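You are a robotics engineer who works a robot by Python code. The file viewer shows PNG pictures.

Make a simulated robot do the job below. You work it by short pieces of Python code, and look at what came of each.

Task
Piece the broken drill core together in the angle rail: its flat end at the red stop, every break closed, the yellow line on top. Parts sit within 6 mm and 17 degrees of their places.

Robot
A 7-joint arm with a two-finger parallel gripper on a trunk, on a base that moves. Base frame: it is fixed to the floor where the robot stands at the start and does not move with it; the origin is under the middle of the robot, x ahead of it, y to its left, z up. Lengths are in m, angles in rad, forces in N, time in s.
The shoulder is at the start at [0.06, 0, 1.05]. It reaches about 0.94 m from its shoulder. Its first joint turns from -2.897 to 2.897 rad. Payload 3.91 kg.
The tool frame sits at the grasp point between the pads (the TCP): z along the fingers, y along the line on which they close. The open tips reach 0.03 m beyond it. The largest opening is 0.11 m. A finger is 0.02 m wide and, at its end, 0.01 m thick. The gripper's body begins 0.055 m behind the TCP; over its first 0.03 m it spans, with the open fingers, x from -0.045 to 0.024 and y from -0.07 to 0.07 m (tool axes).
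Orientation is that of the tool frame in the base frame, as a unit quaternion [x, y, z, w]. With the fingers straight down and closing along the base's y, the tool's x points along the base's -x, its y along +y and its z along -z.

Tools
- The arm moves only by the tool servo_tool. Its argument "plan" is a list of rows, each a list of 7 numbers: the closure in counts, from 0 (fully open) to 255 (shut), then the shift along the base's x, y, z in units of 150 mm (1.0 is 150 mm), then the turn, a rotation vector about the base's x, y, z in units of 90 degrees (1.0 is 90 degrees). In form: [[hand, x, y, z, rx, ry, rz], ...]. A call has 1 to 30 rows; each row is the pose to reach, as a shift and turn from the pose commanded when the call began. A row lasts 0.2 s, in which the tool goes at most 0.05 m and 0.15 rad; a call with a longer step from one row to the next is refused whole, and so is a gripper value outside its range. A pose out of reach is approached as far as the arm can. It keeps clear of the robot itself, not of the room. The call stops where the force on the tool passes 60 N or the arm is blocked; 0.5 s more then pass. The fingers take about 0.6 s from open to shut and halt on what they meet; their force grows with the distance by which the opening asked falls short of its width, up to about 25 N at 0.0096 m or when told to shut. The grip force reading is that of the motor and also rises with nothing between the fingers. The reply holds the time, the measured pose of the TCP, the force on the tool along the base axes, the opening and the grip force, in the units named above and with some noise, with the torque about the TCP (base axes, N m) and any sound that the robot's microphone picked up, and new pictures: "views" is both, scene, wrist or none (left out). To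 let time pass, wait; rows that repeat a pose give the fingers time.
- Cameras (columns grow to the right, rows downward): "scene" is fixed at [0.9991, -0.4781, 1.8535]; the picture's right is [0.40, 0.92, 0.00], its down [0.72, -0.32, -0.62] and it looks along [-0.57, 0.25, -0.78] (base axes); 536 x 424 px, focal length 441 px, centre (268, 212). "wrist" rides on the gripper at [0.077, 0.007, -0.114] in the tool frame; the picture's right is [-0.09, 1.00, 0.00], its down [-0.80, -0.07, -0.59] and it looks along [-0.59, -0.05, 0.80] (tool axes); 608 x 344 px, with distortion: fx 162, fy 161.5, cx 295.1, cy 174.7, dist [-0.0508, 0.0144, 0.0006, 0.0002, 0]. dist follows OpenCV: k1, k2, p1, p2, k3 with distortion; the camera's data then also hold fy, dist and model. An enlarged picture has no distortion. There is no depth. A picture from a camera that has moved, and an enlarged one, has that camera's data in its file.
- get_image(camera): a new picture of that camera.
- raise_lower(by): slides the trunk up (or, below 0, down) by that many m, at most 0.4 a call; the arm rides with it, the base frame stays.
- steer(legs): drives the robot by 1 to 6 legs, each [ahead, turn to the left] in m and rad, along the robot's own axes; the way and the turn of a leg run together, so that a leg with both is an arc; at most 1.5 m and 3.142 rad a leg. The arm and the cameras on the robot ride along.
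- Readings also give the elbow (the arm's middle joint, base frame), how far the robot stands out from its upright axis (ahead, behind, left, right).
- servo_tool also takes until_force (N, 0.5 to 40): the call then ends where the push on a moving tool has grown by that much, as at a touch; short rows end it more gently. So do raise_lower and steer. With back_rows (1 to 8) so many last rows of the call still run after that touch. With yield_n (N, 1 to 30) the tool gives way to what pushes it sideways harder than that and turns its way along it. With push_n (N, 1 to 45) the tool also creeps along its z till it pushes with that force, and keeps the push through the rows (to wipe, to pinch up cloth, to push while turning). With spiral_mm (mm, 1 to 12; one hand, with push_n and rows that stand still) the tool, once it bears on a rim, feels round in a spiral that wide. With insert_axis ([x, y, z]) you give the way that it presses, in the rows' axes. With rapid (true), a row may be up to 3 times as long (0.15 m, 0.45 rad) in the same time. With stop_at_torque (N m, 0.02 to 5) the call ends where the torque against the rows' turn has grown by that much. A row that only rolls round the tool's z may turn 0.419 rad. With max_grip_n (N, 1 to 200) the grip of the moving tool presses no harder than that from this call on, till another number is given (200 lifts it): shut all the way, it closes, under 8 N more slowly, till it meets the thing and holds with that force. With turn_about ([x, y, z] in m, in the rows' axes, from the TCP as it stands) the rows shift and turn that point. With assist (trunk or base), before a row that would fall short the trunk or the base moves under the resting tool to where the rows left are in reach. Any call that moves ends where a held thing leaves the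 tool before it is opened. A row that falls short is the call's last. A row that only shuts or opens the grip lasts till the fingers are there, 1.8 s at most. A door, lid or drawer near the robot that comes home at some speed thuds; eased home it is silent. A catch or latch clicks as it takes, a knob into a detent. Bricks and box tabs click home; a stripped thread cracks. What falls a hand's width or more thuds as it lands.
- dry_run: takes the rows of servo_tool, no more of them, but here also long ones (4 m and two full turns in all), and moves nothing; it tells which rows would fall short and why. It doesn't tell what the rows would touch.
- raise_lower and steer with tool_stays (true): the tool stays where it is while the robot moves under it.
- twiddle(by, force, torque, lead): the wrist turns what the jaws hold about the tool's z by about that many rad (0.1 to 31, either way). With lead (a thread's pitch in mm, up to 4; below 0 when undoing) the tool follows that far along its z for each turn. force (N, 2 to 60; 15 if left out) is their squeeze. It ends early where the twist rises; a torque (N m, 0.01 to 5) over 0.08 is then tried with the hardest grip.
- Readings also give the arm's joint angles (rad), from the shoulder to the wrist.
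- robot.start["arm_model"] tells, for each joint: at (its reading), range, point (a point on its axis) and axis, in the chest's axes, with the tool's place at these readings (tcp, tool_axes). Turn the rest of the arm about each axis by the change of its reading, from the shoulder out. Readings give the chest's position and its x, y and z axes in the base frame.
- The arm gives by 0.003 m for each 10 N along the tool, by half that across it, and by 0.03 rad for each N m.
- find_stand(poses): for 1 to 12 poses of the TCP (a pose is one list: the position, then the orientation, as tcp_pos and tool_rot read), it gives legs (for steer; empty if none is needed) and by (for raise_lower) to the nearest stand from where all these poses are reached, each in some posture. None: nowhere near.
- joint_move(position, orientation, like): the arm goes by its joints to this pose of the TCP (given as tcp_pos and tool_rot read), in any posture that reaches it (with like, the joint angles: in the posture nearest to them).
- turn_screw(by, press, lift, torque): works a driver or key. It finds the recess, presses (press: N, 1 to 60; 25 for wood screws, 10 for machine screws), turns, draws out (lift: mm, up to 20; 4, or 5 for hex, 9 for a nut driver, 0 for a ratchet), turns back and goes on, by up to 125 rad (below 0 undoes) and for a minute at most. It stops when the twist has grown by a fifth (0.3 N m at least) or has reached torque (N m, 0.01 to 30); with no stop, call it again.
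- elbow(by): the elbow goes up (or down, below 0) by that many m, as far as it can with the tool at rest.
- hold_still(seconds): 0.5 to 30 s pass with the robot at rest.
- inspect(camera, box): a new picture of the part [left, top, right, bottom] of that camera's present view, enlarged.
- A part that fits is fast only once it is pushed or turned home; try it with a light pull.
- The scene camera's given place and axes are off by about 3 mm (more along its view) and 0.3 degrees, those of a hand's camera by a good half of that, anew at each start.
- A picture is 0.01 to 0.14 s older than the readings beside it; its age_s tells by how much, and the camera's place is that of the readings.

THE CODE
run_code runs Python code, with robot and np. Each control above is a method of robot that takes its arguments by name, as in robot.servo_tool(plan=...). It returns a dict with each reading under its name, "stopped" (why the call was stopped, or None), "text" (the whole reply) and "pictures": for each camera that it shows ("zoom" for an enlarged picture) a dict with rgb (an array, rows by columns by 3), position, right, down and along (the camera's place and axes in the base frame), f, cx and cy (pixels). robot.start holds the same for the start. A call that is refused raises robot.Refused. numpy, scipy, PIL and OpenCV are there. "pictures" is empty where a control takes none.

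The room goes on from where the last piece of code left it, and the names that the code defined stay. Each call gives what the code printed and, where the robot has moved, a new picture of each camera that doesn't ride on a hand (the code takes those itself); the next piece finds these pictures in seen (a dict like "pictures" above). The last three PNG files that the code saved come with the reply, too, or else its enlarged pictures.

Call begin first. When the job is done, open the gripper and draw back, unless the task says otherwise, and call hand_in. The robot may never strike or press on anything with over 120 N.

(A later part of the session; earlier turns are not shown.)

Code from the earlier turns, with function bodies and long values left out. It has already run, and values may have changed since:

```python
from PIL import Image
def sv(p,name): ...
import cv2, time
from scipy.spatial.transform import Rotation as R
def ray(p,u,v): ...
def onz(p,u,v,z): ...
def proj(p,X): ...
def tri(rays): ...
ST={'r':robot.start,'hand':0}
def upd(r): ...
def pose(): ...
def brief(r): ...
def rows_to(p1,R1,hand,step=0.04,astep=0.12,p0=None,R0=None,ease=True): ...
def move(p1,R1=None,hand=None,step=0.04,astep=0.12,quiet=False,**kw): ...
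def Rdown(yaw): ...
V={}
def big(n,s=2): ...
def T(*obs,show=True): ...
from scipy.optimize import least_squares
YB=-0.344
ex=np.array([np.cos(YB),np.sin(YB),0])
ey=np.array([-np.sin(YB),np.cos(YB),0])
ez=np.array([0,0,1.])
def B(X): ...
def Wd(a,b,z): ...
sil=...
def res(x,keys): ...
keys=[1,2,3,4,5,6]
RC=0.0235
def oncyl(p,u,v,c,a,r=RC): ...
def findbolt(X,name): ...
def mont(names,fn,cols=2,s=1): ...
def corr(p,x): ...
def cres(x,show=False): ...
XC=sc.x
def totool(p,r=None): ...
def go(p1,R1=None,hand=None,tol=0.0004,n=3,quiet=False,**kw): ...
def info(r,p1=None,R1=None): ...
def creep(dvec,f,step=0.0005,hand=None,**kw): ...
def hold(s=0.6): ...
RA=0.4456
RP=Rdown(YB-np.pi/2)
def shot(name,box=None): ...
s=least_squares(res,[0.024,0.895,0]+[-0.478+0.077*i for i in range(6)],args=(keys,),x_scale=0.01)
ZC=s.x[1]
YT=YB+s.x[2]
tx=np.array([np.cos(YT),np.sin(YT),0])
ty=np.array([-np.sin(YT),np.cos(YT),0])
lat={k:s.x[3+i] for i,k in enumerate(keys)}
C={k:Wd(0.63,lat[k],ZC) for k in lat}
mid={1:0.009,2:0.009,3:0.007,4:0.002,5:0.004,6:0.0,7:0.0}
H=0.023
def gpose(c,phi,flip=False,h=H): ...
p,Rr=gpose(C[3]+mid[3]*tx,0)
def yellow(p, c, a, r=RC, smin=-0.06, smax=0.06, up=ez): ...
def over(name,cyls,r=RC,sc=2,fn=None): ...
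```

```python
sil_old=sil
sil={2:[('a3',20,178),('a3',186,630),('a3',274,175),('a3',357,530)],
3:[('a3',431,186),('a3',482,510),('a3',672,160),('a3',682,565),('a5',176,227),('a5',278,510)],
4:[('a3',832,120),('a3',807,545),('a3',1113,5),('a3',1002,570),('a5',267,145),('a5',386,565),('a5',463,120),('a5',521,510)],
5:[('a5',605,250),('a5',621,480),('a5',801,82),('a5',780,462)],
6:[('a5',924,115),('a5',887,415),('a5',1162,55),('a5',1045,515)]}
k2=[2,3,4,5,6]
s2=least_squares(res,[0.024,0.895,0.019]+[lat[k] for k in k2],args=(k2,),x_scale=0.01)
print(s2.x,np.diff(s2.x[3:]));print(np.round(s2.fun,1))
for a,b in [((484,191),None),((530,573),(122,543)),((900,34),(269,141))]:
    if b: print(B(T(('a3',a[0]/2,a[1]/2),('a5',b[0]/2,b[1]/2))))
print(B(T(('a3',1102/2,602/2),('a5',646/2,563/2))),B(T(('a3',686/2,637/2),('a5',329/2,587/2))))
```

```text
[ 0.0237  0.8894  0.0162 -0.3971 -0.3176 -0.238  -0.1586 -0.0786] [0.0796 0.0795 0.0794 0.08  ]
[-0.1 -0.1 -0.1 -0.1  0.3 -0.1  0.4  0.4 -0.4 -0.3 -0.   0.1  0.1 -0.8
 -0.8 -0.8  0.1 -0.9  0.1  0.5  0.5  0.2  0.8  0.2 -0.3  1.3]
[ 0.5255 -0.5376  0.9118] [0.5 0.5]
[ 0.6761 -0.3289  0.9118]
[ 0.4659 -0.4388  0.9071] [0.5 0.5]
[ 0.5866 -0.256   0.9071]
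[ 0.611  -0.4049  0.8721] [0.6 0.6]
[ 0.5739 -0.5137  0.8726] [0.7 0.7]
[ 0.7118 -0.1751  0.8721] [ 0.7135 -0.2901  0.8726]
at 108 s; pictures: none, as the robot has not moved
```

```python
def rel(rows,hand=None,**kw):
    hand=ST['hand'] if hand is None else hand
    return upd(robot.servo_tool(plan=[[hand,*[float(x)/0.15 for x in w],0,0,0] for w in rows],**kw))
ref=None
for i,d in enumerate([ty,-ty,ty,-ty,tx,-tx,ez,-ez*0.5,ty*0.05,-ty*0.05,0*ty,0*ty]):
    r=rel([d*0.03,d*0.03,d*0.015,d*0,d*0]);r2=hold(0.5)
    p_=shot('tmp',[230,40,390,130]);g=cv2.cvtColor(p_['rgb'],cv2.COLOR_RGB2GRAY).astype(np.float32)
    X=C[5]+[0,0,0.01]
    if ref is None: ref=g;uv0=proj(p_,X)[0];P0=np.array(r2['tcp_pos']);R0=R.from_quat(r2['tool_rot'])
    sh,_=cv2.phaseCorrelate(ref.copy(),g.copy(),cv2.createHanningWindow(g.shape[::-1],cv2.CV_32F))
    mmpp=0.215/p_['f']*1000
    print(i,'read1',np.round(B(np.array(r['tcp_pos'])-P0)*1000,1),'read2',np.round(B(np.array(r2['tcp_pos'])-P0)*1000,1),np.round(np.degrees(B((R.from_quat(r2['tool_rot'])*R0.inv()).as_rotvec())),2),'img shift mm',np.round(np.array(sh)*mmpp,1),'pred',np.round((proj(p_,X)[0]-uv0)*mmpp,1))
```

```text
0 read1 [-0.1 -0.   0. ] read2 [0. 0. 0.] [0. 0. 0.] img shift mm [0.2 0. ] pred [0. 0.]
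1 read1 [-1.5 -0.2  2.3] read2 [-1.3 -0.7  1.9] [0. 0. 0.] img shift mm [0.  0.7] pred [ 2.6 -0.7]
2 read1 [-0.6 -0.4  0.2] read2 [-0.6 -0.4  0.2] [0. 0. 0.] img shift mm [0.2 1.9] pred [1.6 0.8]
3 read1 [-0.8  1.1  1.4] read2 [-0.6  0.6  1.1] [0. 0. 0.] img shift mm [-0.6  1.5] pred [1.2 1.1]
4 read1 [ 0.8 -0.4  0.8] read2 [ 0.9 -0.1  0.7] [0. 0. 0.] img shift mm [-0.1 -0.1] pred [ 1.1 -0.1]
5 read1 [-0.6 -0.9  1.4] read2 [-0.7 -0.7  1. ] [0. 0. 0.] img shift mm [0.9 1.8] pred [ 2.4 -0.1]
6 read1 [-1.1 -0.8 -0.5] read2 [-1.1 -0.8 -0.3] [0. 0. 0.] img shift mm [0.3 1.8] pred [2.  0.2]
7 read1 [-1.5 -0.9 -0.5] read2 [-1.4 -1.  -0.7] [0. 0. 0.] img shift mm [1.5 1.3] pred [ 3.  -0.1]
8 read1 [-0.7 -0.5  0.4] read2 [-0.6 -0.3  0.4] [0. 0. 0.] img shift mm [0.2 1.2] pred [1.7 0.4]
9 read1 [-0.5 -0.9  0.1] read2 [-0.6 -0.8  0.1] [0. 0. 0.] img shift mm [1. 1.] pred [2.3 1.5]
10 read1 [-0.5 -0.9  0.2] read2 [-0.5 -0.9  0.2] [0. 0. 0.] img shift mm [1. 1.] pred [2.5 1.4]
11 read1 [-0.5 -0.9  0.2] read2 [-0.5 -0.9  0.1] [0. 0. 0.] img shift mm [1. 1.] pred [2.4 1.5]
at 128 s; pictures: scene, 178_zoom.png, 181_zoom.png, 184_zoom.png
```

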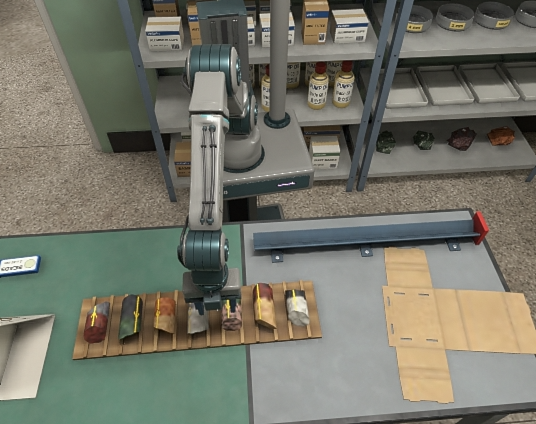

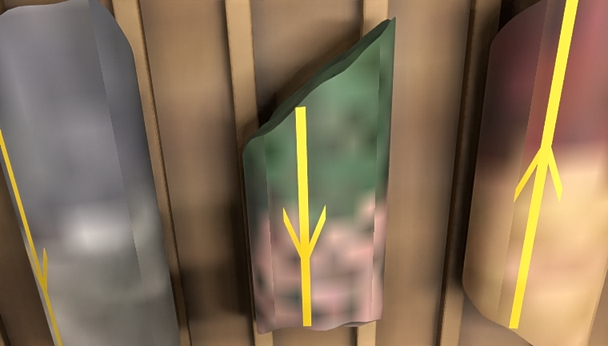

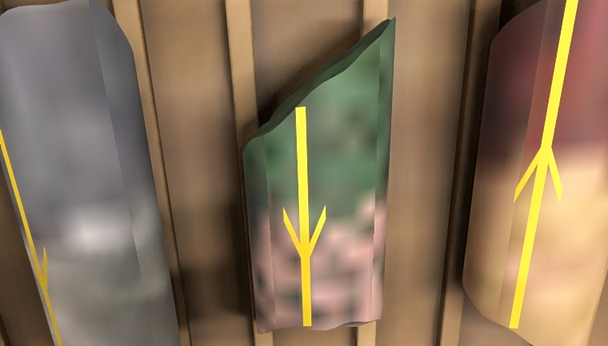

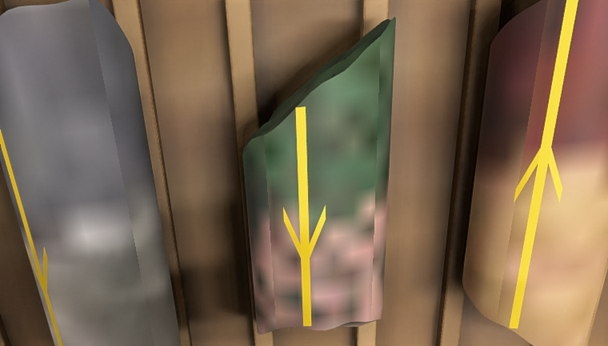

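```python
RC=0.0238;ZC=0.8888;YT=YB+0.017
tx=np.array([np.cos(YT),np.sin(YT),0]);ty=np.array([-np.sin(YT),np.cos(YT),0])
lat={k:-0.3178+0.0797*(k-3) for k in range(1,8)}
C={k:Wd(0.632,lat[k],ZC) for k in lat}
def go(p1,R1=None,hand=None,quiet=False,**kw):
    if R1 is None: R1=pose()[1]
    r=move(p1,R1,hand,quiet=True,**kw)
    if not r['stopped']:
        r=hold(0.5);p,Rr=pose()
        if 0.0015<np.linalg.norm(p-p1)<0.006 or (R1*Rr.inv()).magnitude()>0.012:
            r=move(p+(p1-p)*0.7,R1,hand,quiet=True);r=hold(0.5)
    if not quiet: info(r,p1,R1)
    return r
p,Rr=gpose(C[3]+mid[3]*tx,0)
go(np.r_[p[:2],0.99],Rr,hand=235,quiet=True)
go(np.r_[p[:2],0.953],Rr)
r=creep([0,0,-0.015],3);info(r)
go(pose()[0]+[0,0,0.02],Rr)
```

```text
t 131.3 stop None B [ 0.6387 -0.3176  0.9524] F(B) [-0.1 -0.1 -0. ] T [0.02, -0.02, 0.02] open 0.0082 ff 0.0 q [ 0.48  0.65  0.05  1.56 -0.04  0.94 -0.33] err [-0.3  0.1 -0.6] [-0.11 -0.02 -0.15]
t 135.5 stop stopped in row 19: the force on the tool changed by as much as was asked; the commanded pose now lies on the row's line, as far along as the tool got B [ 0.6404 -0.3148  0.9468] F(B) [0.3 0.3 0.5] T [0.03, -0.04, 0.01] open 0.0082 ff 0.1 q [ 0.48  0.65  0.05  1.56 -0.04  0.92 -0.33]
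t 137.6 stop None B [ 0.6401 -0.3151  0.965 ] F(B) [-0.2  0.1 -0.3] T [-0.02, 0.0, 0.0] open 0.0082 ff 0.2 q [ 0.48  0.63  0.05  1.55 -0.04  0.96 -0.33] err [-0.3 -0.3 -1.8] [-0.11 -0.02  0.32]
at 138 s; pictures: scene
```

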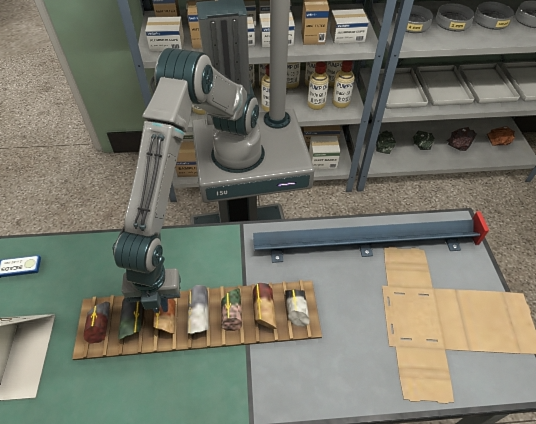

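```python
class Cmd: pass
K=Cmd();K.p,K.R=pose();K.n=1
def absorb(r):
    p=np.array(r['tcp_pos']);Rr=R.from_quat(r['tool_rot'])
    if np.linalg.norm(p-K.p)>0.007: print('!! tracker reset',B(p-K.p));K.p=p;K.R=Rr;K.n=1;return
    K.n=min(K.n+1,8);K.p=K.p+(p-K.p)/K.n;K.R=R.from_rotvec((Rr*K.R.inv()).as_rotvec()/K.n)*K.R
def path(poses,hand=None,learn=True,**kw):
    hand=ST['hand'] if hand is None else hand;ST['hand']=hand
    for i in range(0,len(poses),30):
        ch=poses[i:i+30]
        rows=[[hand,*[float(x) for x in (p-K.p)/0.15],*[float(x) for x in (Rr*K.R.inv()).as_rotvec()/(np.pi/2)]] for p,Rr in ch]
        r=upd(robot.servo_tool(plan=rows,**kw))
        if r['stopped'] or 'out of reach' in r['text']:
            p=np.array(r['tcp_pos']);d=ch[-1][0]-K.p
            if 'on the row' in str(r['stopped']) and np.linalg.norm(d)>0 and (ch[-1][1]*K.R.inv()).magnitude()<0.02:
                d/=np.linalg.norm(d);K.p=K.p+d*((p-K.p)@d);K.n=2
            else: K.p=p;K.R=R.from_quat(r['tool_rot']);K.n=1
            return r
        K.p,K.R=ch[-1]
    if learn: absorb(r)
    return r
def line(p1,R1,step=0.035,astep=0.12,p0=None,R0=None):
    if p0 is None: p0,R0=K.p,K.R
    d=p1-p0;rv=(R1*R0.inv()).as_rotvec();assert np.linalg.norm(rv)<2.8
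    n=max(1,int(np.ceil(max(np.linalg.norm(d)/step,np.linalg.norm(rv)/astep))))
    return [(p0+d*k/n,R.from_rotvec(rv*k/n)*R0) for k in range(1,n+1)]
def go(p1,R1=None,hand=None,quiet=False,step=0.035,astep=0.12,**kw):
    R1=K.R if R1 is None else R1;p1=np.array(p1,float)
    r=path(line(p1,R1,step,astep)+[(p1,R1)]*(1 if 'until_force' in kw else 2),hand,**kw)
    if not quiet or r['stopped'] or 'out of reach' in r['text']: info(r,p1,R1)
    return r
def grip(hand,**kw):
    return path([(K.p,K.R)]*3,hand,learn=False,**kw)
def creep(d,f,step=0.0005,**kw):
    return path(line(K.p+np.array(d),K.R,step),until_force=f,learn=False,**kw)
MV=[]
go(np.r_[p[:2],1.0],Rr,hand=0,quiet=True)
for i,b in enumerate([-0.32,-0.44,-0.36,-0.50,-0.24,-0.40,-0.16,-0.28,-0.08,-0.20,-0.02,-0.12]):
    r=go(Wd(0.675,b,1.0+0.01*(i%3)),Rr,quiet=True);hold(0.5)
    MV.append((shot(f'm{i}',[160,20,440,178]),B(np.array(r['tcp_pos'])-K.p)))
print(np.round(np.array([m[1] for m in MV])*1000,1))
mont([f'm{i}' for i in range(8)],'m.png')
```

```text
[[ 1.   1.  -0.1]
 [ 0.7 -0.6 -0.4]
 [-1.3 -0.6  1.5]
 [-0.1  0.5  0.2]
 [ 0.5 -0.  -0.5]
 [ 0.4  0.4 -0.3]
 [ 0.1  1.   1.1]
 [ 0.4 -1.1  0.9]
 [ 0.5  1.8  1.1]
 [ 0.4 -0.4  0. ]
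 [ 1.4  0.5  0.5]
 [ 1.7  0.3 -1.2]]
at 162 s; pictures: scene, m.png
```

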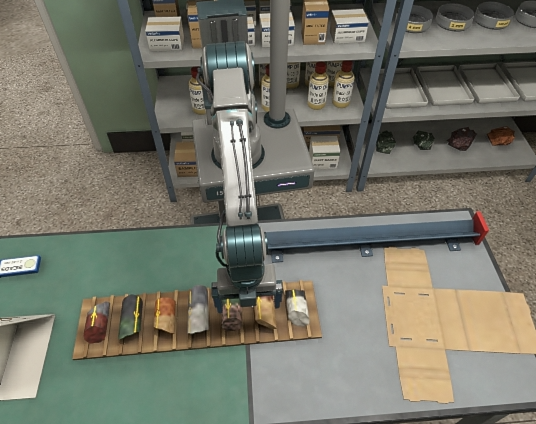

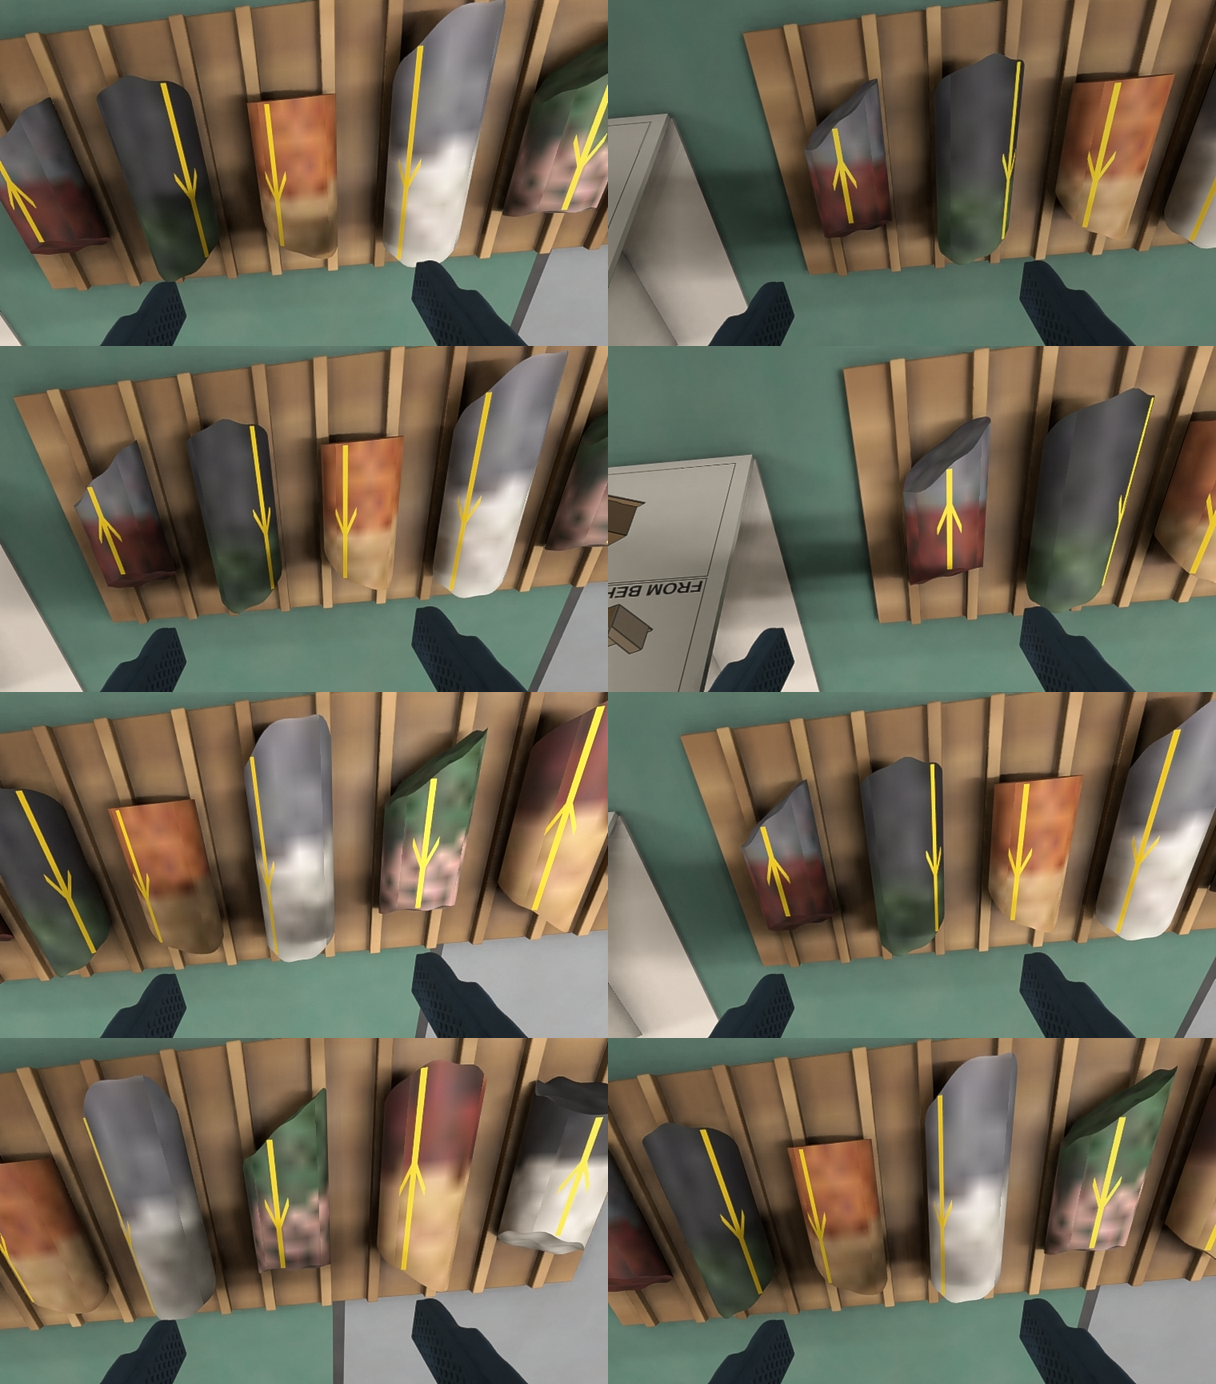

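```python
Cg={k:Wd(0.632,-0.3168+0.0785*(k-3),0.893) for k in range(1,8)}
exp={1:0,2:45,3:-30,4:-45,5:-15,6:-30,7:-15}
O=[]
for i,(p_,_) in enumerate(MV):
    for k in Cg:
        u,v=proj(p_,Cg[k]+[0,0,RC])[0]
        if not(30<u<580): continue
        y=yellow(p_,Cg[k],tx,smin=-0.018,smax=0.026)
        if y is None or abs(y['roll']-exp[k])>14: continue
        X=Cg[k]+RC*(np.cos(np.radians(y['roll']))*ez+np.sin(np.radians(y['roll']))*ty)
        o=np.array(p_['position']);O.append((i,k,np.array([o@ty,o[2]]),np.arctan2((X-o)@ty,-(X-o)[2]),y['roll']))
print(len(O))
def bres(x):
    L=x[:14].reshape(7,2);N=x[14:].reshape(-1,3);out=[]
    for i,k,o,ang,_ in O:
        d=L[k-1]-(o+N[i,:2]);out.append((np.arctan2(d[0],-d[1])-ang-N[i,2])/0.001)
    return np.r_[out,N[:,0]/0.001,N[:,1]/0.001,N[:,2]/0.003]
x0=np.r_[np.array([[Cg[k]@ty+RC*np.sin(np.radians(exp[k])),0.893+RC*np.cos(np.radians(exp[k]))] for k in Cg]).ravel(),np.zeros(36)]
sb=least_squares(bres,x0,x_scale=0.001);L=sb.x[:14].reshape(7,2)
print(np.round(sb.fun[:len(O)].std(),2))
cen=L-RC*np.array([[np.sin(np.radians(exp[k])),np.cos(np.radians(exp[k]))] for k in Cg])
print(np.c_[L,cen]);print(np.diff(cen[:,0]));print([Cg[k]@ty for k in Cg]);print(np.round(sb.x[14:].reshape(-1,3)*1000,1))
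```

```text
36
0.12
[[-0.4834  0.9169 -0.4834  0.8931]
 [-0.3876  0.911  -0.4044  0.8942]
 [-0.3391  0.9145 -0.3272  0.8938]
 [-0.2658  0.9103 -0.249   0.8935]
 [-0.1769  0.9174 -0.1708  0.8944]
 [-0.1048  0.9145 -0.0929  0.8939]
 [-0.0205  0.9171 -0.0143  0.8941]]
[0.0789 0.0773 0.0781 0.0783 0.0778 0.0786]
[np.float64(-0.48447502005363907), np.float64(-0.4059863630304585), np.float64(-0.3274977060072778), np.float64(-0.24900904898409715), np.float64(-0.17052039196091653), np.float64(-0.09203173493773593), np.float64(-0.013543077914555234)]
[[ 0.4  0.2  0.7]
 [ 0.4  0.   0.9]
 [ 0.3  0.4  0.2]
 [-0.4 -0.  -0.7]
 [ 0.2 -0.2  0.5]
 [-0.1 -0.6 -0.3]
 [-0.1  0.1 -0.2]
 [-0.1  0.5 -0.1]
 [-0.1 -0.3  0.2]
 [-0.9  0.  -1.7]
 [ 0.2  0.   0.3]
 [ 0.2 -0.   0.5]]
at 162 s; pictures: none, as the robot has not moved
```

```python
ZC=0.8938
C={k:(Cg[k]@tx)*tx+(-0.3271+0.0781*(k-3))*ty+ZC*ez for k in Cg}
for k in C:
    ys=[yellow(p_,C[k],tx) for p_,_ in MV if 130<proj(p_,C[k]+[0,0,RC])[0][0]<480]
    print(k,[(y['roll'],y['s0'],y['s1']) for y in ys if y])
OP=122
def up(phi): return np.cos(np.radians(phi))*ez+np.sin(np.radians(phi))*ty
c3=C[3]+0.006*tx
p,Rr=gpose(c3,-15)
go(p+up(-15)*0.07,Rr,hand=OP)
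go(p+up(-15)*0.035,Rr,quiet=True)
go(p,Rr,step=0.002,until_force=4)
shot('a',[200,60,400,190]);big('a')
```

```text
1 [(-1.4, -0.0192, 0.029), (1.0, -0.0192, 0.029), (0.4, -0.0197, 0.029)]
2 [(45.4, -0.0397, 0.0113), (45.2, -0.039, 0.0473), (46.2, -0.0407, 0.047), (48.6, -0.041, 0.048)]
3 [(-31.9, -0.0282, 0.043), (-31.1, -0.0295, 0.0418), (-32.0, -0.0292, 0.0418), (-29.2, -0.0292, 0.042), (-29.2, -0.029, 0.0418)]
4 [(-47.1, -0.0447, 0.058), (-46.0, -0.0457, 0.0295), (-43.0, 0.0105, 0.0135), (-44.6, -0.0455, 0.056), (-39.0, -0.0465, 0.0125)]
5 [(-14.4, 0.0065, 0.031), (-14.2, -0.0292, 0.0323), (-15.9, -0.0312, 0.031), (-11.4, -0.0312, 0.0303), (-16.0, -0.0305, 0.031)]
6 [(-30.0, -0.0512, 0.0395), (-30.2, -0.0525, 0.0388), (-31.8, -0.0512, 0.0395), (-31.2, -0.0525, 0.0385)]
7 [(-13.5, 0.022, 0.0228), (-14.8, -0.0265, 0.0255)]
t 164.0 stop None B [ 0.6395 -0.3405  0.9847] F(B) [-0.1 -0.1  0. ] T [0.0, 0.04, 0.01] open 0.0578 ff 0.0 q [ 0.64  0.7   0.11  1.4   0.18  1.18 -0.54] err [ 1.1 -0.1  1.1] [-0.09 -0.01  0.15]
t 168.8 stop None B [ 0.6383 -0.322   0.9148] F(B) [-0.3  0.9 -0.4] T [-0.02, 0.01, 0.01] open 0.0578 ff 0.0 q [ 0.64  0.76  0.14  1.49  0.16  1.01 -0.54] err [ 0.2  0.3 -1.2] [-0.12  0.1   0.19]
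at 169 s; pictures: scene, a.png
```

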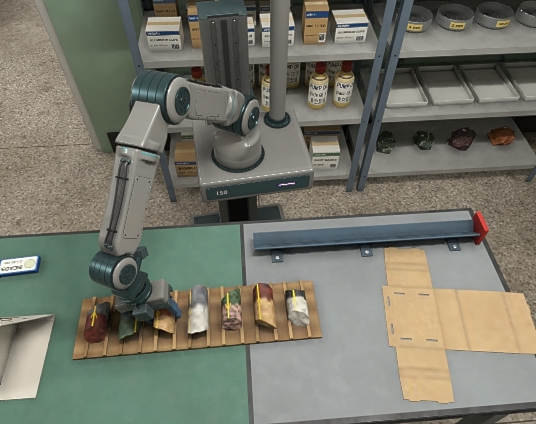

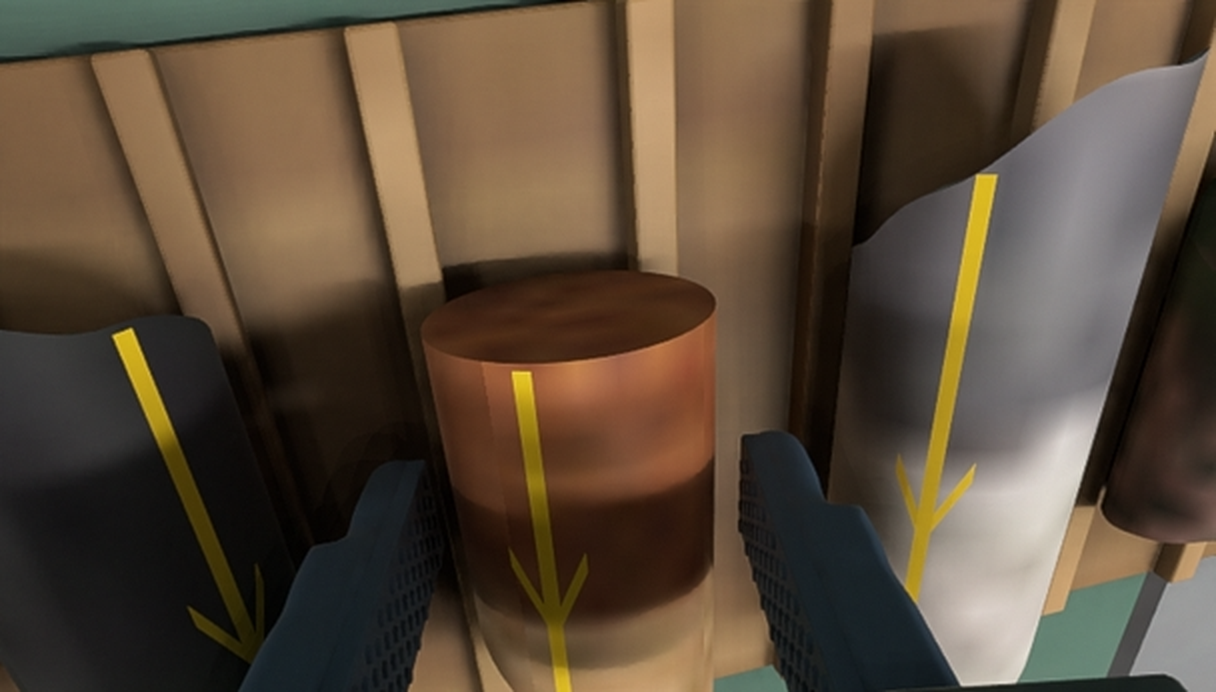

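```python
r=grip(255,max_grip_n=8);info(r)
r=grip(255,max_grip_n=200);info(r);info(hold())
r=go(K.p+[0,0,0.007],step=0.002);info(hold())
shot('a',[200,60,400,190]);big('a')
```

```text
t 170.4 stop None B [ 0.6379 -0.3221  0.9146] F(B) [ 0.3 -0.   0.3] T [-0.05, -0.05, 0.01] open 0.0475 ff 7.2 q [ 0.64  0.76  0.14  1.49  0.16  1.01 -0.54]
t 171.1 stop None B [ 0.6379 -0.3221  0.9146] F(B) [-0.2  0.1  0.7] T [0.03, 0.0, 0.05] open 0.0473 ff 24.4 q [ 0.64  0.76  0.14  1.49  0.16  1.01 -0.54]
t 171.7 stop None B [ 0.6379 -0.3221  0.9146] F(B) [ 0.1  0.  -0.2] T [0.01, -0.01, -0.03] open 0.0473 ff 24.7 q [ 0.64  0.76  0.14  1.49  0.16  1.01 -0.54]
t 173.0 stop None B [ 0.6382 -0.3219  0.9234] F(B) [-0.1 -0.4 -2.8] T [-0.02, 0.0, 0.01] open 0.0473 ff 24.4 q [ 0.64  0.75  0.14  1.49  0.16  1.03 -0.53] err [0.  0.3 0.5] [-0.07 -0.01  0.02]
t 173.6 stop None B [ 0.6381 -0.3218  0.9232] F(B) [ 0.3  0.2 -3.2] T [-0.05, 0.01, -0.02] open 0.0473 ff 24.5 q [ 0.64  0.75  0.14  1.49  0.16  1.03 -0.53]
at 174 s; pictures: scene, a.png
```

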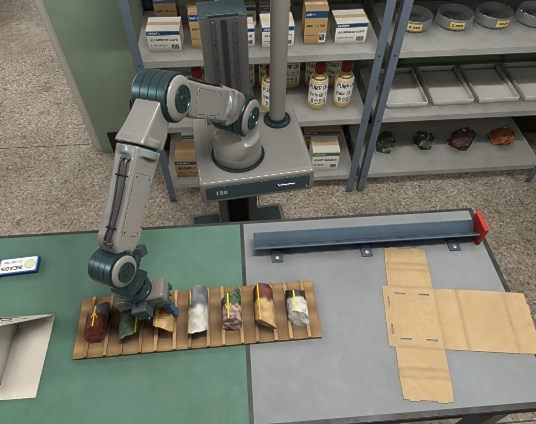

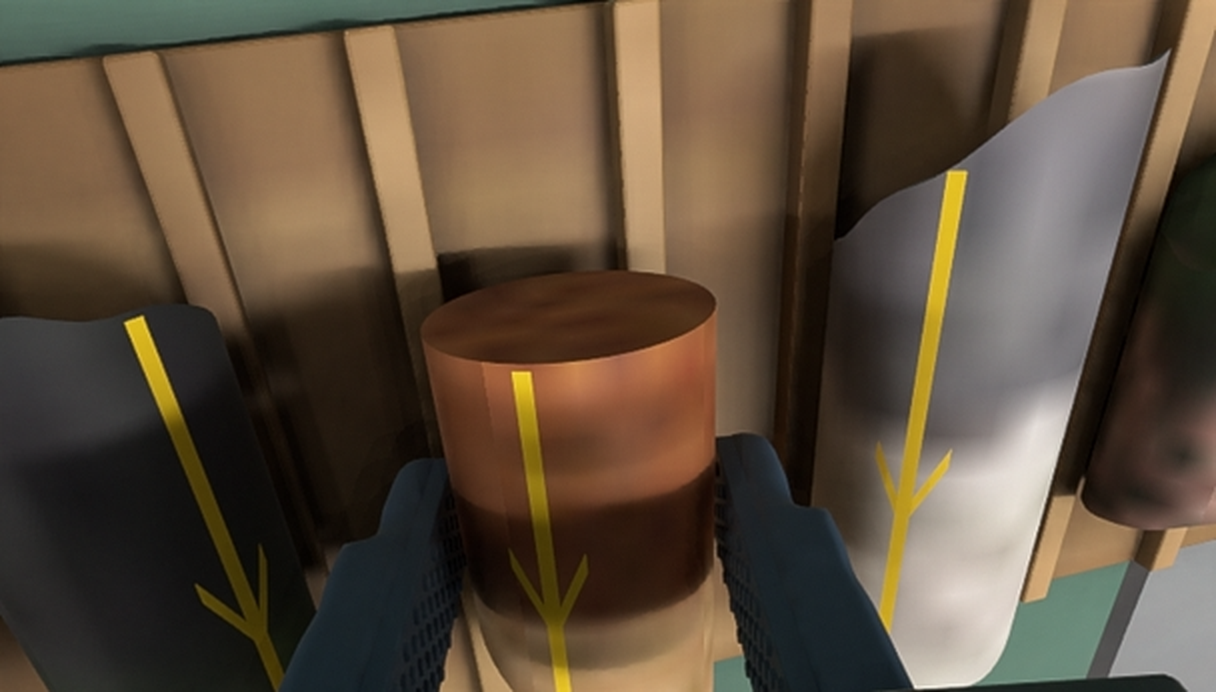

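```python
def roll(c,ph0,ph1,flip=False):
    n=int(np.ceil(abs(ph1-ph0)/3))
    ps=[gpose(c,ph0+(ph1-ph0)*k/n,flip) for k in range(1,n+1)]
    r=path(ps+[ps[-1]]*2);info(r,*ps[-1]);return r
roll(c3+[0,0,0.007],-15,15)
r=creep([0,0,-0.010],3);info(r,*gpose(c3,15));info(hold())
shot('a',[200,60,400,190])
```

```text
t 176.1 stop None B [ 0.638  -0.3115  0.9225] F(B) [-0.1 -0.5 -3.4] T [0.04, -0.02, -0.02] open 0.0473 ff 24.3 q [ 0.24  0.66 -0.16  1.66 -0.22  0.77 -0.12] err [ 0.1 -1.1 -0.5] [0.3  0.16 0.15]
t 179.9 stop stopped in row 16: the force on the tool changed by as much as was asked; the commanded pose now lies on the row's line, as far along as the tool got B [ 0.6381 -0.3111  0.9155] F(B) [-0.7  0.4 -2.5] T [0.02, -0.02, 0.02] open 0.0473 ff 24.1 q [ 0.23  0.67 -0.16  1.67 -0.22  0.75 -0.11] err [ 0.2 -0.8 -0.5] [-0.06  0.2   0.01]
t 180.5 stop None B [ 0.6381 -0.3111  0.9155] F(B) [-0.5  0.7 -3.4] T [0.02, -0.03, 0.03] open 0.0473 ff 24.7 q [ 0.23  0.67 -0.16  1.67 -0.22  0.75 -0.11]
at 180 s; pictures: scene, 249_zoom.png
```

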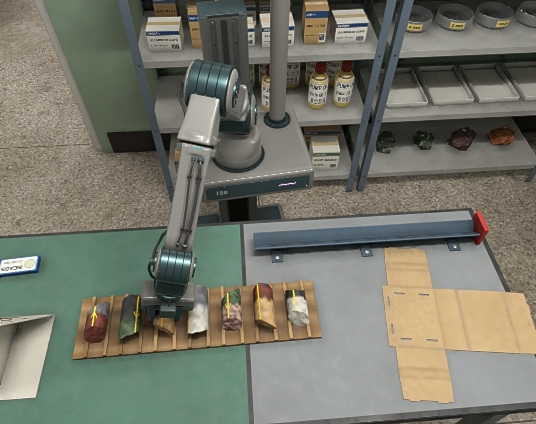

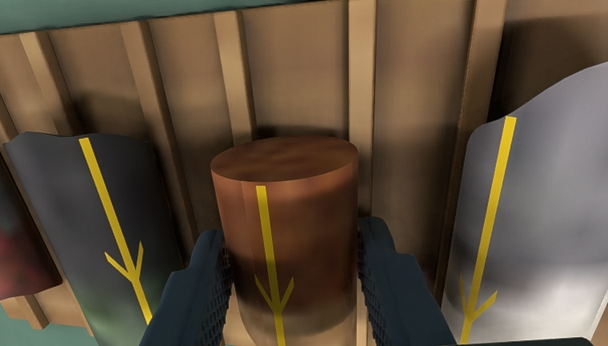

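```python
def mf(s=0.8):
    r=hold(s);return B(np.array(r['mean force']))
def settle(target=-0.5,maxd=0.003):
    z0=K.p[2]
    while True:
        f=mf()
        if f[2]>target or z0-K.p[2]>maxd: break
        path([(K.p-[0,0,0.0005],K.R)]*2,learn=False)
    print('settled',np.round(f,1),'down',round((z0-K.p[2])*1000,1),B(K.p));return f
settle()
info(grip(OP))
go(K.p+up(15)*0.045,step=0.01,quiet=True)
p,Rr=gpose(c3,0)
go(p+up(0)*0.045,Rr,quiet=True)
go(p,Rr,step=0.002,until_force=4)
shot('a',[200,60,400,190]);big('a')
print(yellow(V['a'],C[3],tx))
```

```text
settled [-0.5  0.4  0.2] down 2.0 [ 0.6379 -0.3105  0.9135]
t 187.4 stop None B [ 0.6382 -0.3117  0.9148] F(B) [-0.   0.1 -0. ] T [0.01, 0.02, -0.01] open 0.0575 ff 0.0 q [ 0.23  0.68 -0.17  1.67 -0.23  0.75 -0.1 ]
t 195.3 stop None B [ 0.6371 -0.3162  0.9168] F(B) [ 0.4 -0.1 -0.5] T [0.02, 0.02, -0.02] open 0.0575 ff 0.1 q [ 0.44  0.69 -0.01  1.59  0.01  0.86 -0.37] err [-0.9  0.1 -0. ] [-0.09 -0.13 -0.02]
{'roll': -1.9, 'r0': -1.9, 'r1': -2.0, 's0': -0.0295, 's1': 0.032}
at 195 s; pictures: scene, a.png
```

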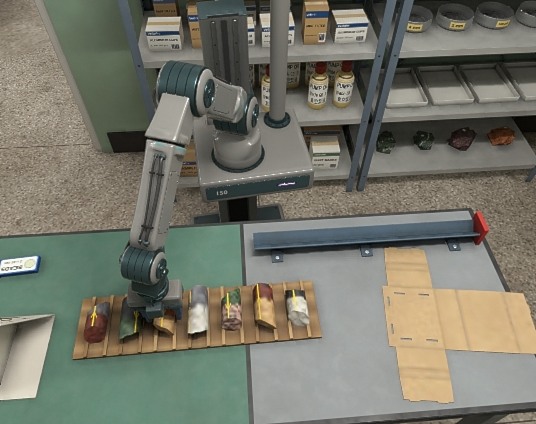

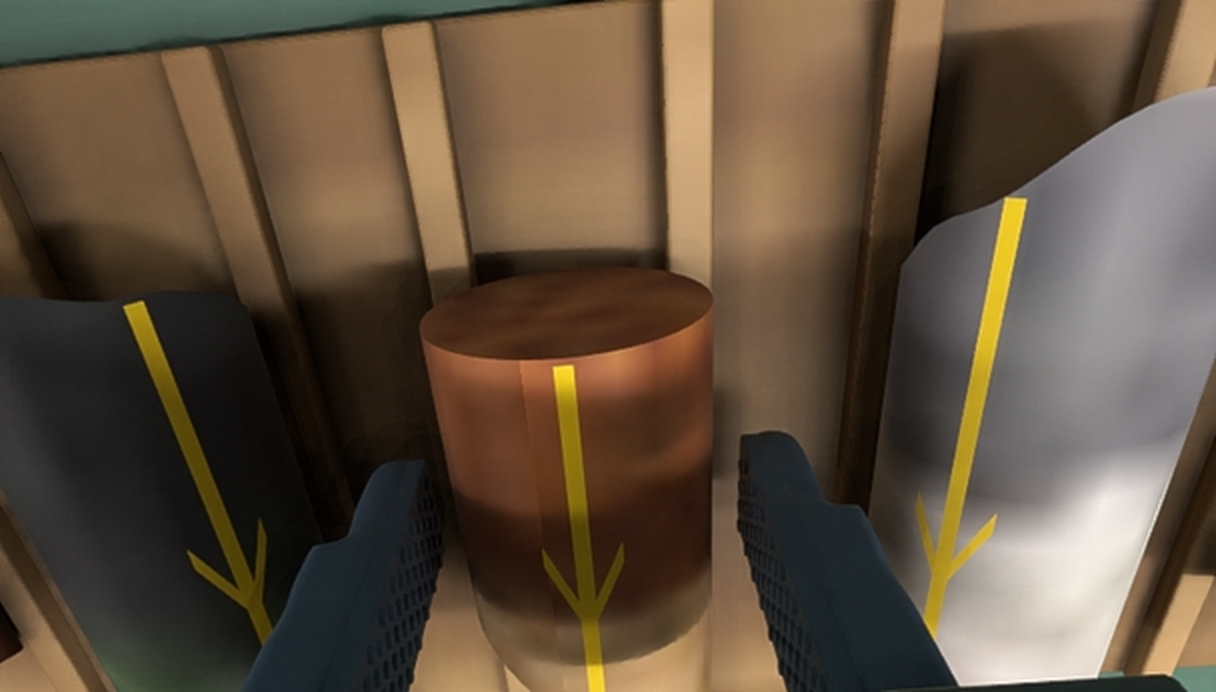

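```python
def take():
    r=grip(255,max_grip_n=8);r=grip(255,max_grip_n=200);info(r);print('F',np.round(mf(),1))
CT=[]
def inhand(name='h',learn=True):
    p=shot(name,[200,60,400,190]);q=totool(p)
    CT.append(np.r_[q['position'],q['right'],q['down'],q['along']]);m=np.mean(CT,0)
    q['position'],q['right'],q['down'],q['along']=m[:3],m[3:6],m[6:9],m[9:]
    V[name+'t']=q
    y=yellow(q,np.array([0,0,H]),np.array([1.,0,0]),up=np.array([0,0,-1.]),smin=-0.02,smax=0.07)
    print('in hand',y,CT[-1][:3]);over(name+'t',[(np.array([0,0,H]),np.array([1.,0,0]),-0.03,0.06)],r=RC,fn=name);return y
take()
go(K.p+[0,0,0.015],step=0.004,quiet=True)
go(K.p+[0,0,0.085],step=0.02);print(mf())
inhand()
go(Wd(0.52,0.0,1.02),Rdown(YB-0.8),quiet=True)
go(Wd(RA,0.44,1.02),RP)
inhand('h2')
```

```text
t 197.6 stop None B [ 0.6371 -0.3163  0.9172] F(B) [-0.  -0.5  0.4] T [0.01, 0.0, 0.01] open 0.0471 ff 24.8 q [ 0.44  0.69 -0.01  1.59  0.01  0.86 -0.37]
F [-0.2  0.1  0.2]
t 201.2 stop None B [ 0.638  -0.3162  1.0168] F(B) [-0.  -0.2 -2.8] T [0.02, 0.0, 0.01] open 0.0471 ff 24.2 q [ 0.44  0.56 -0.01  1.5   0.01  1.07 -0.37] err [ 0.1 -0.1 -0.2] [ 0.04 -0.09 -0.01]
[-0.0666  0.008  -3.34  ]
in hand {'roll': -2.1, 'r0': -2.0, 'r1': -2.3, 's0': -0.02, 's1': 0.0358} [ 0.0765  0.0071 -0.1134]
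t 207.8 stop None B [0.4455 0.4394 1.0162] F(B) [ 0.1  0.4 -3. ] T [-0.02, -0.04, 0.04] open 0.0471 ff 24.0 q [-0.95  0.85 -0.05  0.98  0.05  1.31  2.58] err [-0.1 -0.6 -3.8] [ 0.13  0.19 -0.08]
in hand {'roll': -0.8, 'r0': -0.8, 'r1': -0.8, 's0': 0.008, 's1': 0.0358} [ 0.0776  0.0061 -0.1159]
at 208 s; pictures: scene, h.png, h2.png
```

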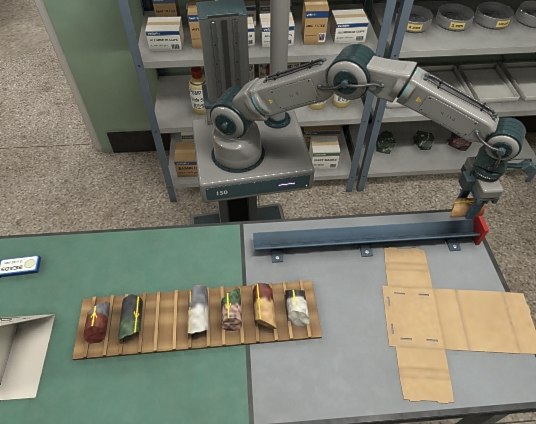

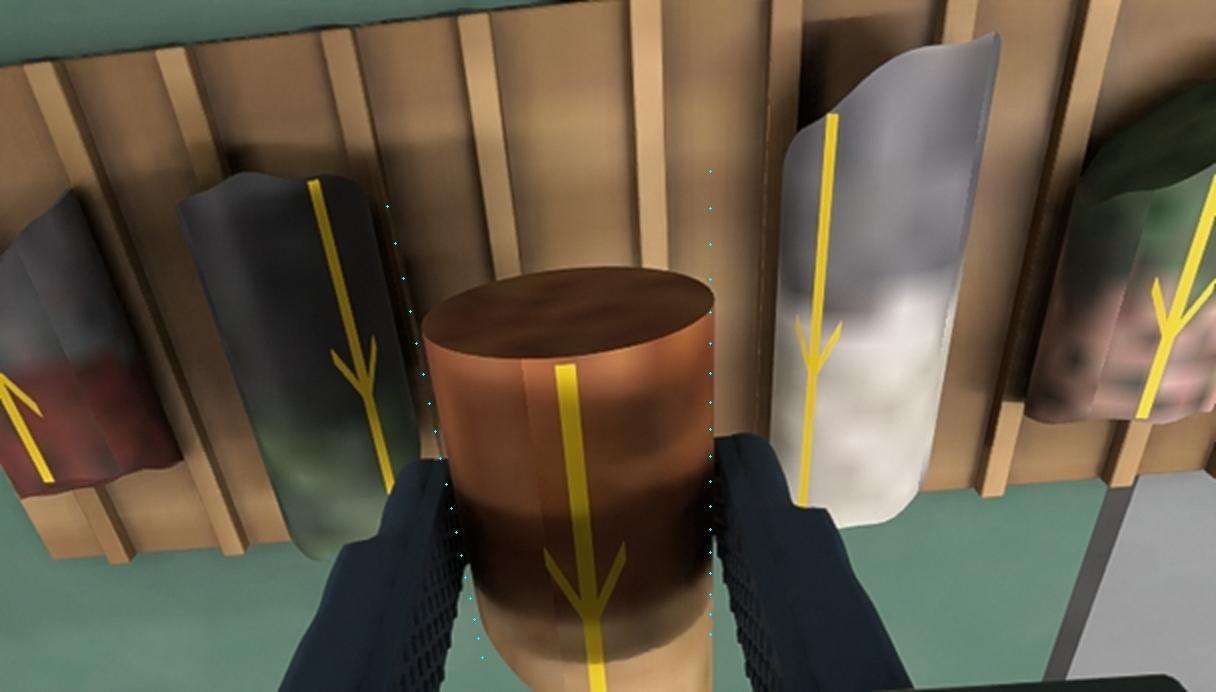

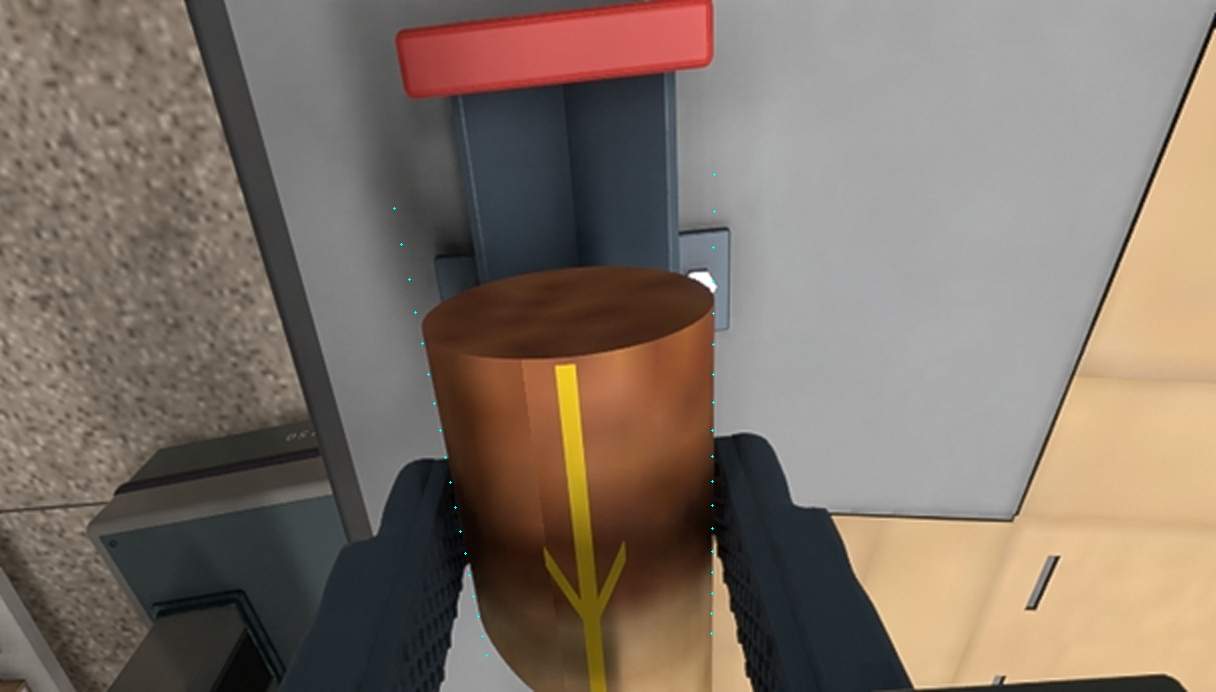

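```python
go(Wd(RA,0.45,0.97),RP,step=0.015,quiet=True)
go(Wd(RA,0.45,0.946),RP,step=0.004)
r=creep([0,0,-0.013],3);info(r);print(B(K.p))
settle()
inhand()
```

```text
t 210.8 stop None B [0.4461 0.4499 0.945 ] F(B) [ 0.4  0.2 -3.5] T [0.01, -0.02, 0.0] open 0.0471 ff 24.6 q [-0.96  0.94 -0.06  1.02  0.05  1.19  2.58] err [ 0.5 -0.1 -1. ] [0.13 0.19 0.01]
t 214.6 stop stopped in row 17: the force on the tool changed by as much as was asked; the commanded pose now lies on the row's line, as far along as the tool got B [0.4467 0.4511 0.9399] F(B) [ 0.2 -1.  -1.7] T [-0.08, 0.02, -0.02] open 0.0471 ff 24.1 q [-0.96  0.95 -0.06  1.02  0.06  1.18  2.59]
[0.4457 0.45   0.9399]
settled [-1.3 -0.2 -0.4] down 2.5 [0.4457 0.45   0.9374]
in hand {'roll': 0.0, 'r0': 0.0, 'r1': -0.1, 's0': 0.0105, 's1': 0.0363} [ 0.0778  0.0058 -0.1139]
at 222 s; pictures: scene, h.png
```

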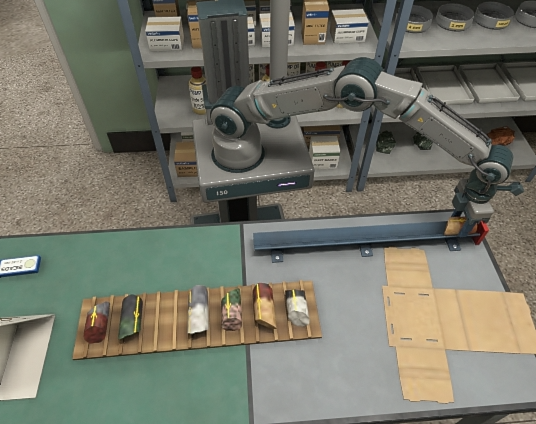

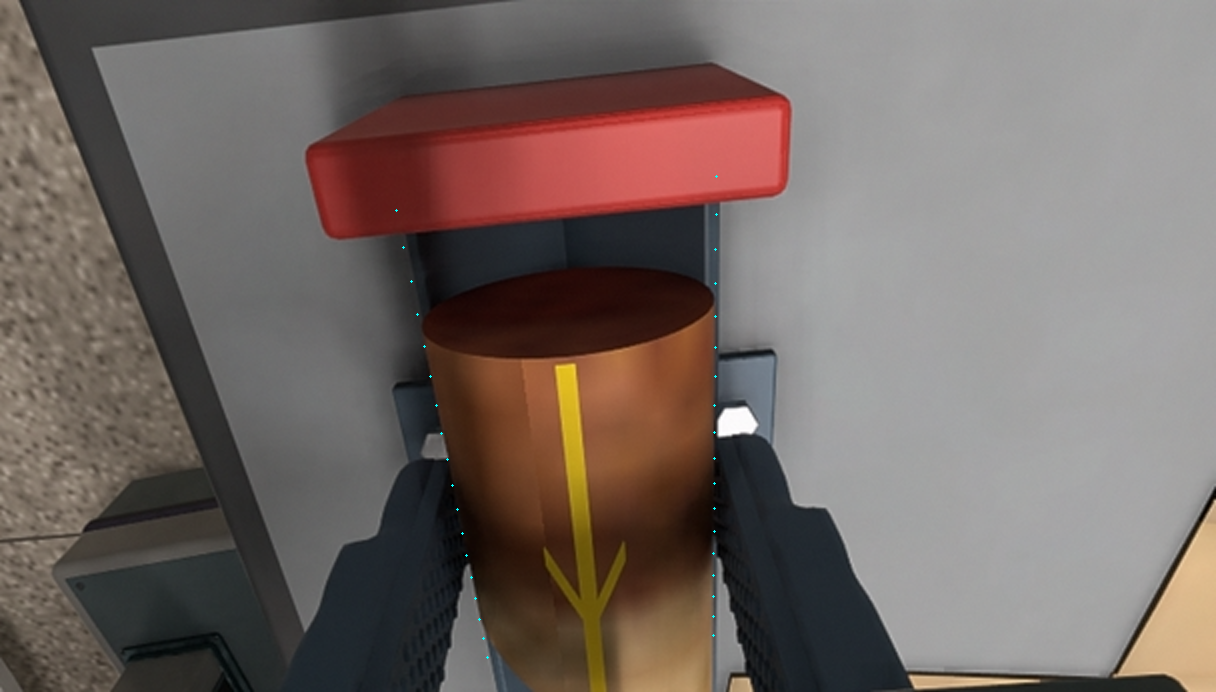

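```python
path([(K.p-0.0003*ex+[0,0,0.0007],K.R)]*2,learn=False);print(mf())
r=creep(ey*0.010,5,step=0.001);info(r);print(mf(),B(K.p))
if not r['stopped']:
    r=creep(ey*0.012,6);info(r);print(mf(),B(K.p))
inhand()
```

```text
[-2.5633 -0.9395 -1.38  ]
t 226.0 stop None B [0.4453 0.46   0.9387] F(B) [-2.7 -1.5 -0.6] T [0.05, 0.02, 0.08] open 0.0471 ff 24.8 q [-0.97  0.98 -0.06  0.96  0.05  1.2   2.6 ]
[-2.3139 -0.7758 -0.42  ] [0.4454 0.46   0.9381]
t 231.1 stop stopped in row 19: the force on the tool changed by as much as was asked; the commanded pose now lies on the row's line, as far along as the tool got B [0.4456 0.4666 0.9393] F(B) [ 0.1 -2.3 -2.6] T [-0.03, 0.06, 0.06] open 0.0471 ff 23.9 q [-0.98  1.   -0.06  0.92  0.05  1.22  2.6 ]
[-0.0623 -1.6051 -2.67  ] [0.4454 0.4666 0.9381]
in hand {'roll': 0.2, 'r0': 0.2, 'r1': 0.2, 's0': 0.0105, 's1': 0.0363} [ 0.0772  0.006  -0.1147]
at 232 s; pictures: scene, h.png
```

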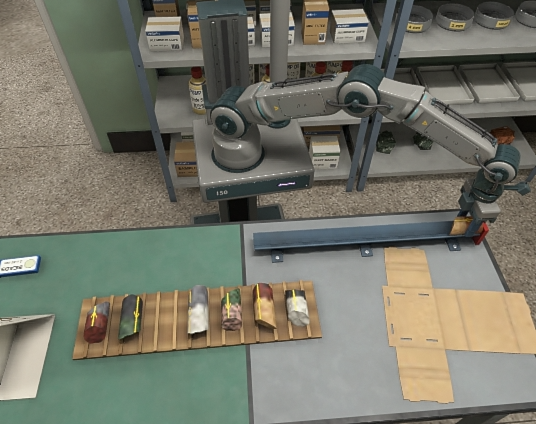

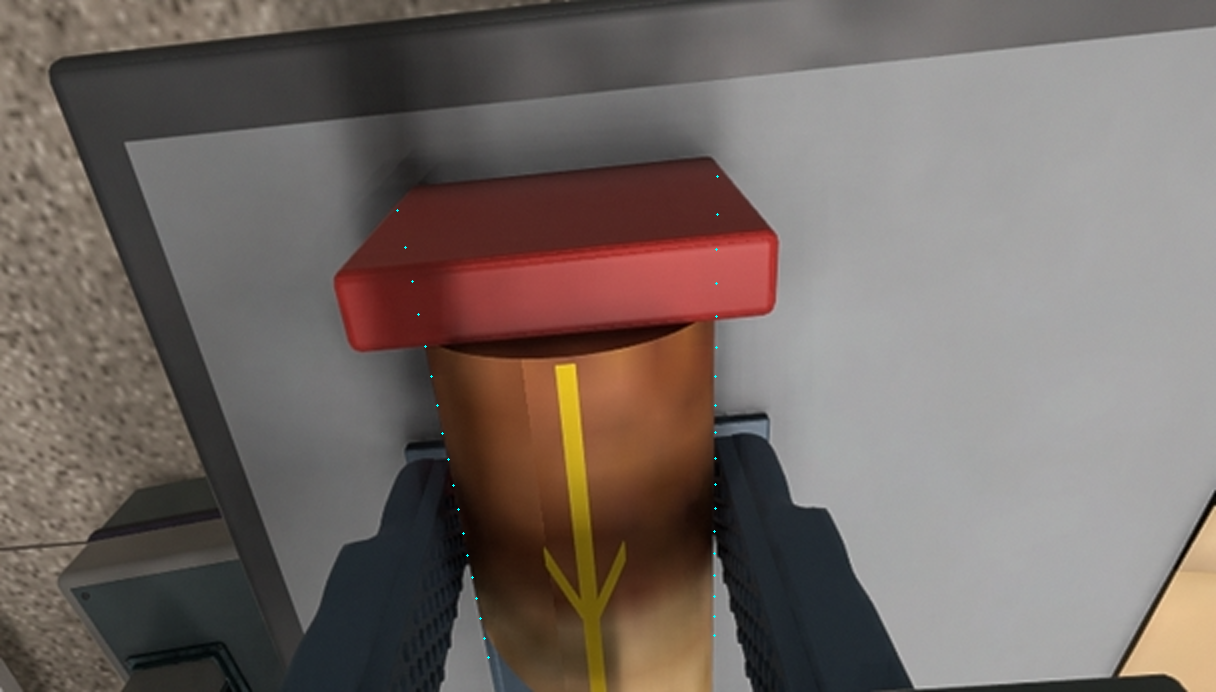

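```python
def seat(fy=None,n=8):
    for i in range(n):
        f=mf(1.0)
        da=np.clip(f[0]*0.0002,-0.0006,0.0006) if abs(f[0])>0.9 else 0
        dz=-0.0005 if f[2]<-0.8 else (0.0004 if f[2]>2 else 0)
        db=0
        if fy is not None: db=0.0004 if f[1]>-fy+1.5 else(-0.0003 if f[1]<-fy-3 else 0)
        if da==0 and dz==0 and db==0: break
        path([(K.p+Wd(da,db,dz),K.R)]*2,learn=False)
    print('seat',i,np.round(f,1),B(K.p));return f
seat(fy=3)
info(grip(OP))
shot('a',[200,60,400,190])
go(K.p+[0,0,0.04],step=0.008,quiet=True)
go(Wd(RA,0.39,1.01),RP);hold()
shot('b',[200,10,380,112]);big('b')
r=robot.inspect(camera='scene',box=[410,190,500,260]); sv(r['pictures']['zoom'],'c.png')
RZ=0.9143
print(yellow(V['b'],Wd(0.4458,0.46,RZ),ey))
```

```text
seat 1 [-0.4 -1.9 -0.5] [0.4454 0.4666 0.9376]
t 235.3 stop None B [0.4455 0.4677 0.9399] F(B) [-0.  -0.2 -0.2] T [0.0, 0.01, 0.02] open 0.0575 ff 0.1 q [-0.98  1.   -0.06  0.92  0.05  1.22  2.6 ]
t 238.3 stop None B [0.4436 0.3904 1.0121] F(B) [-0.5 -0.1  0.4] T [0.02, -0.03, -0.01] open 0.0575 ff 0.0 q [-0.94  0.72 -0.08  1.25  0.05  1.18  2.53] err [-2.   0.4  2.1] [-0.13 -0.19  0.08]
{'roll': 2.3, 'r0': 2.3, 'r1': 2.4, 's0': -0.0312, 's1': 0.005}
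at 239 s; pictures: scene, b.png, c.png
```

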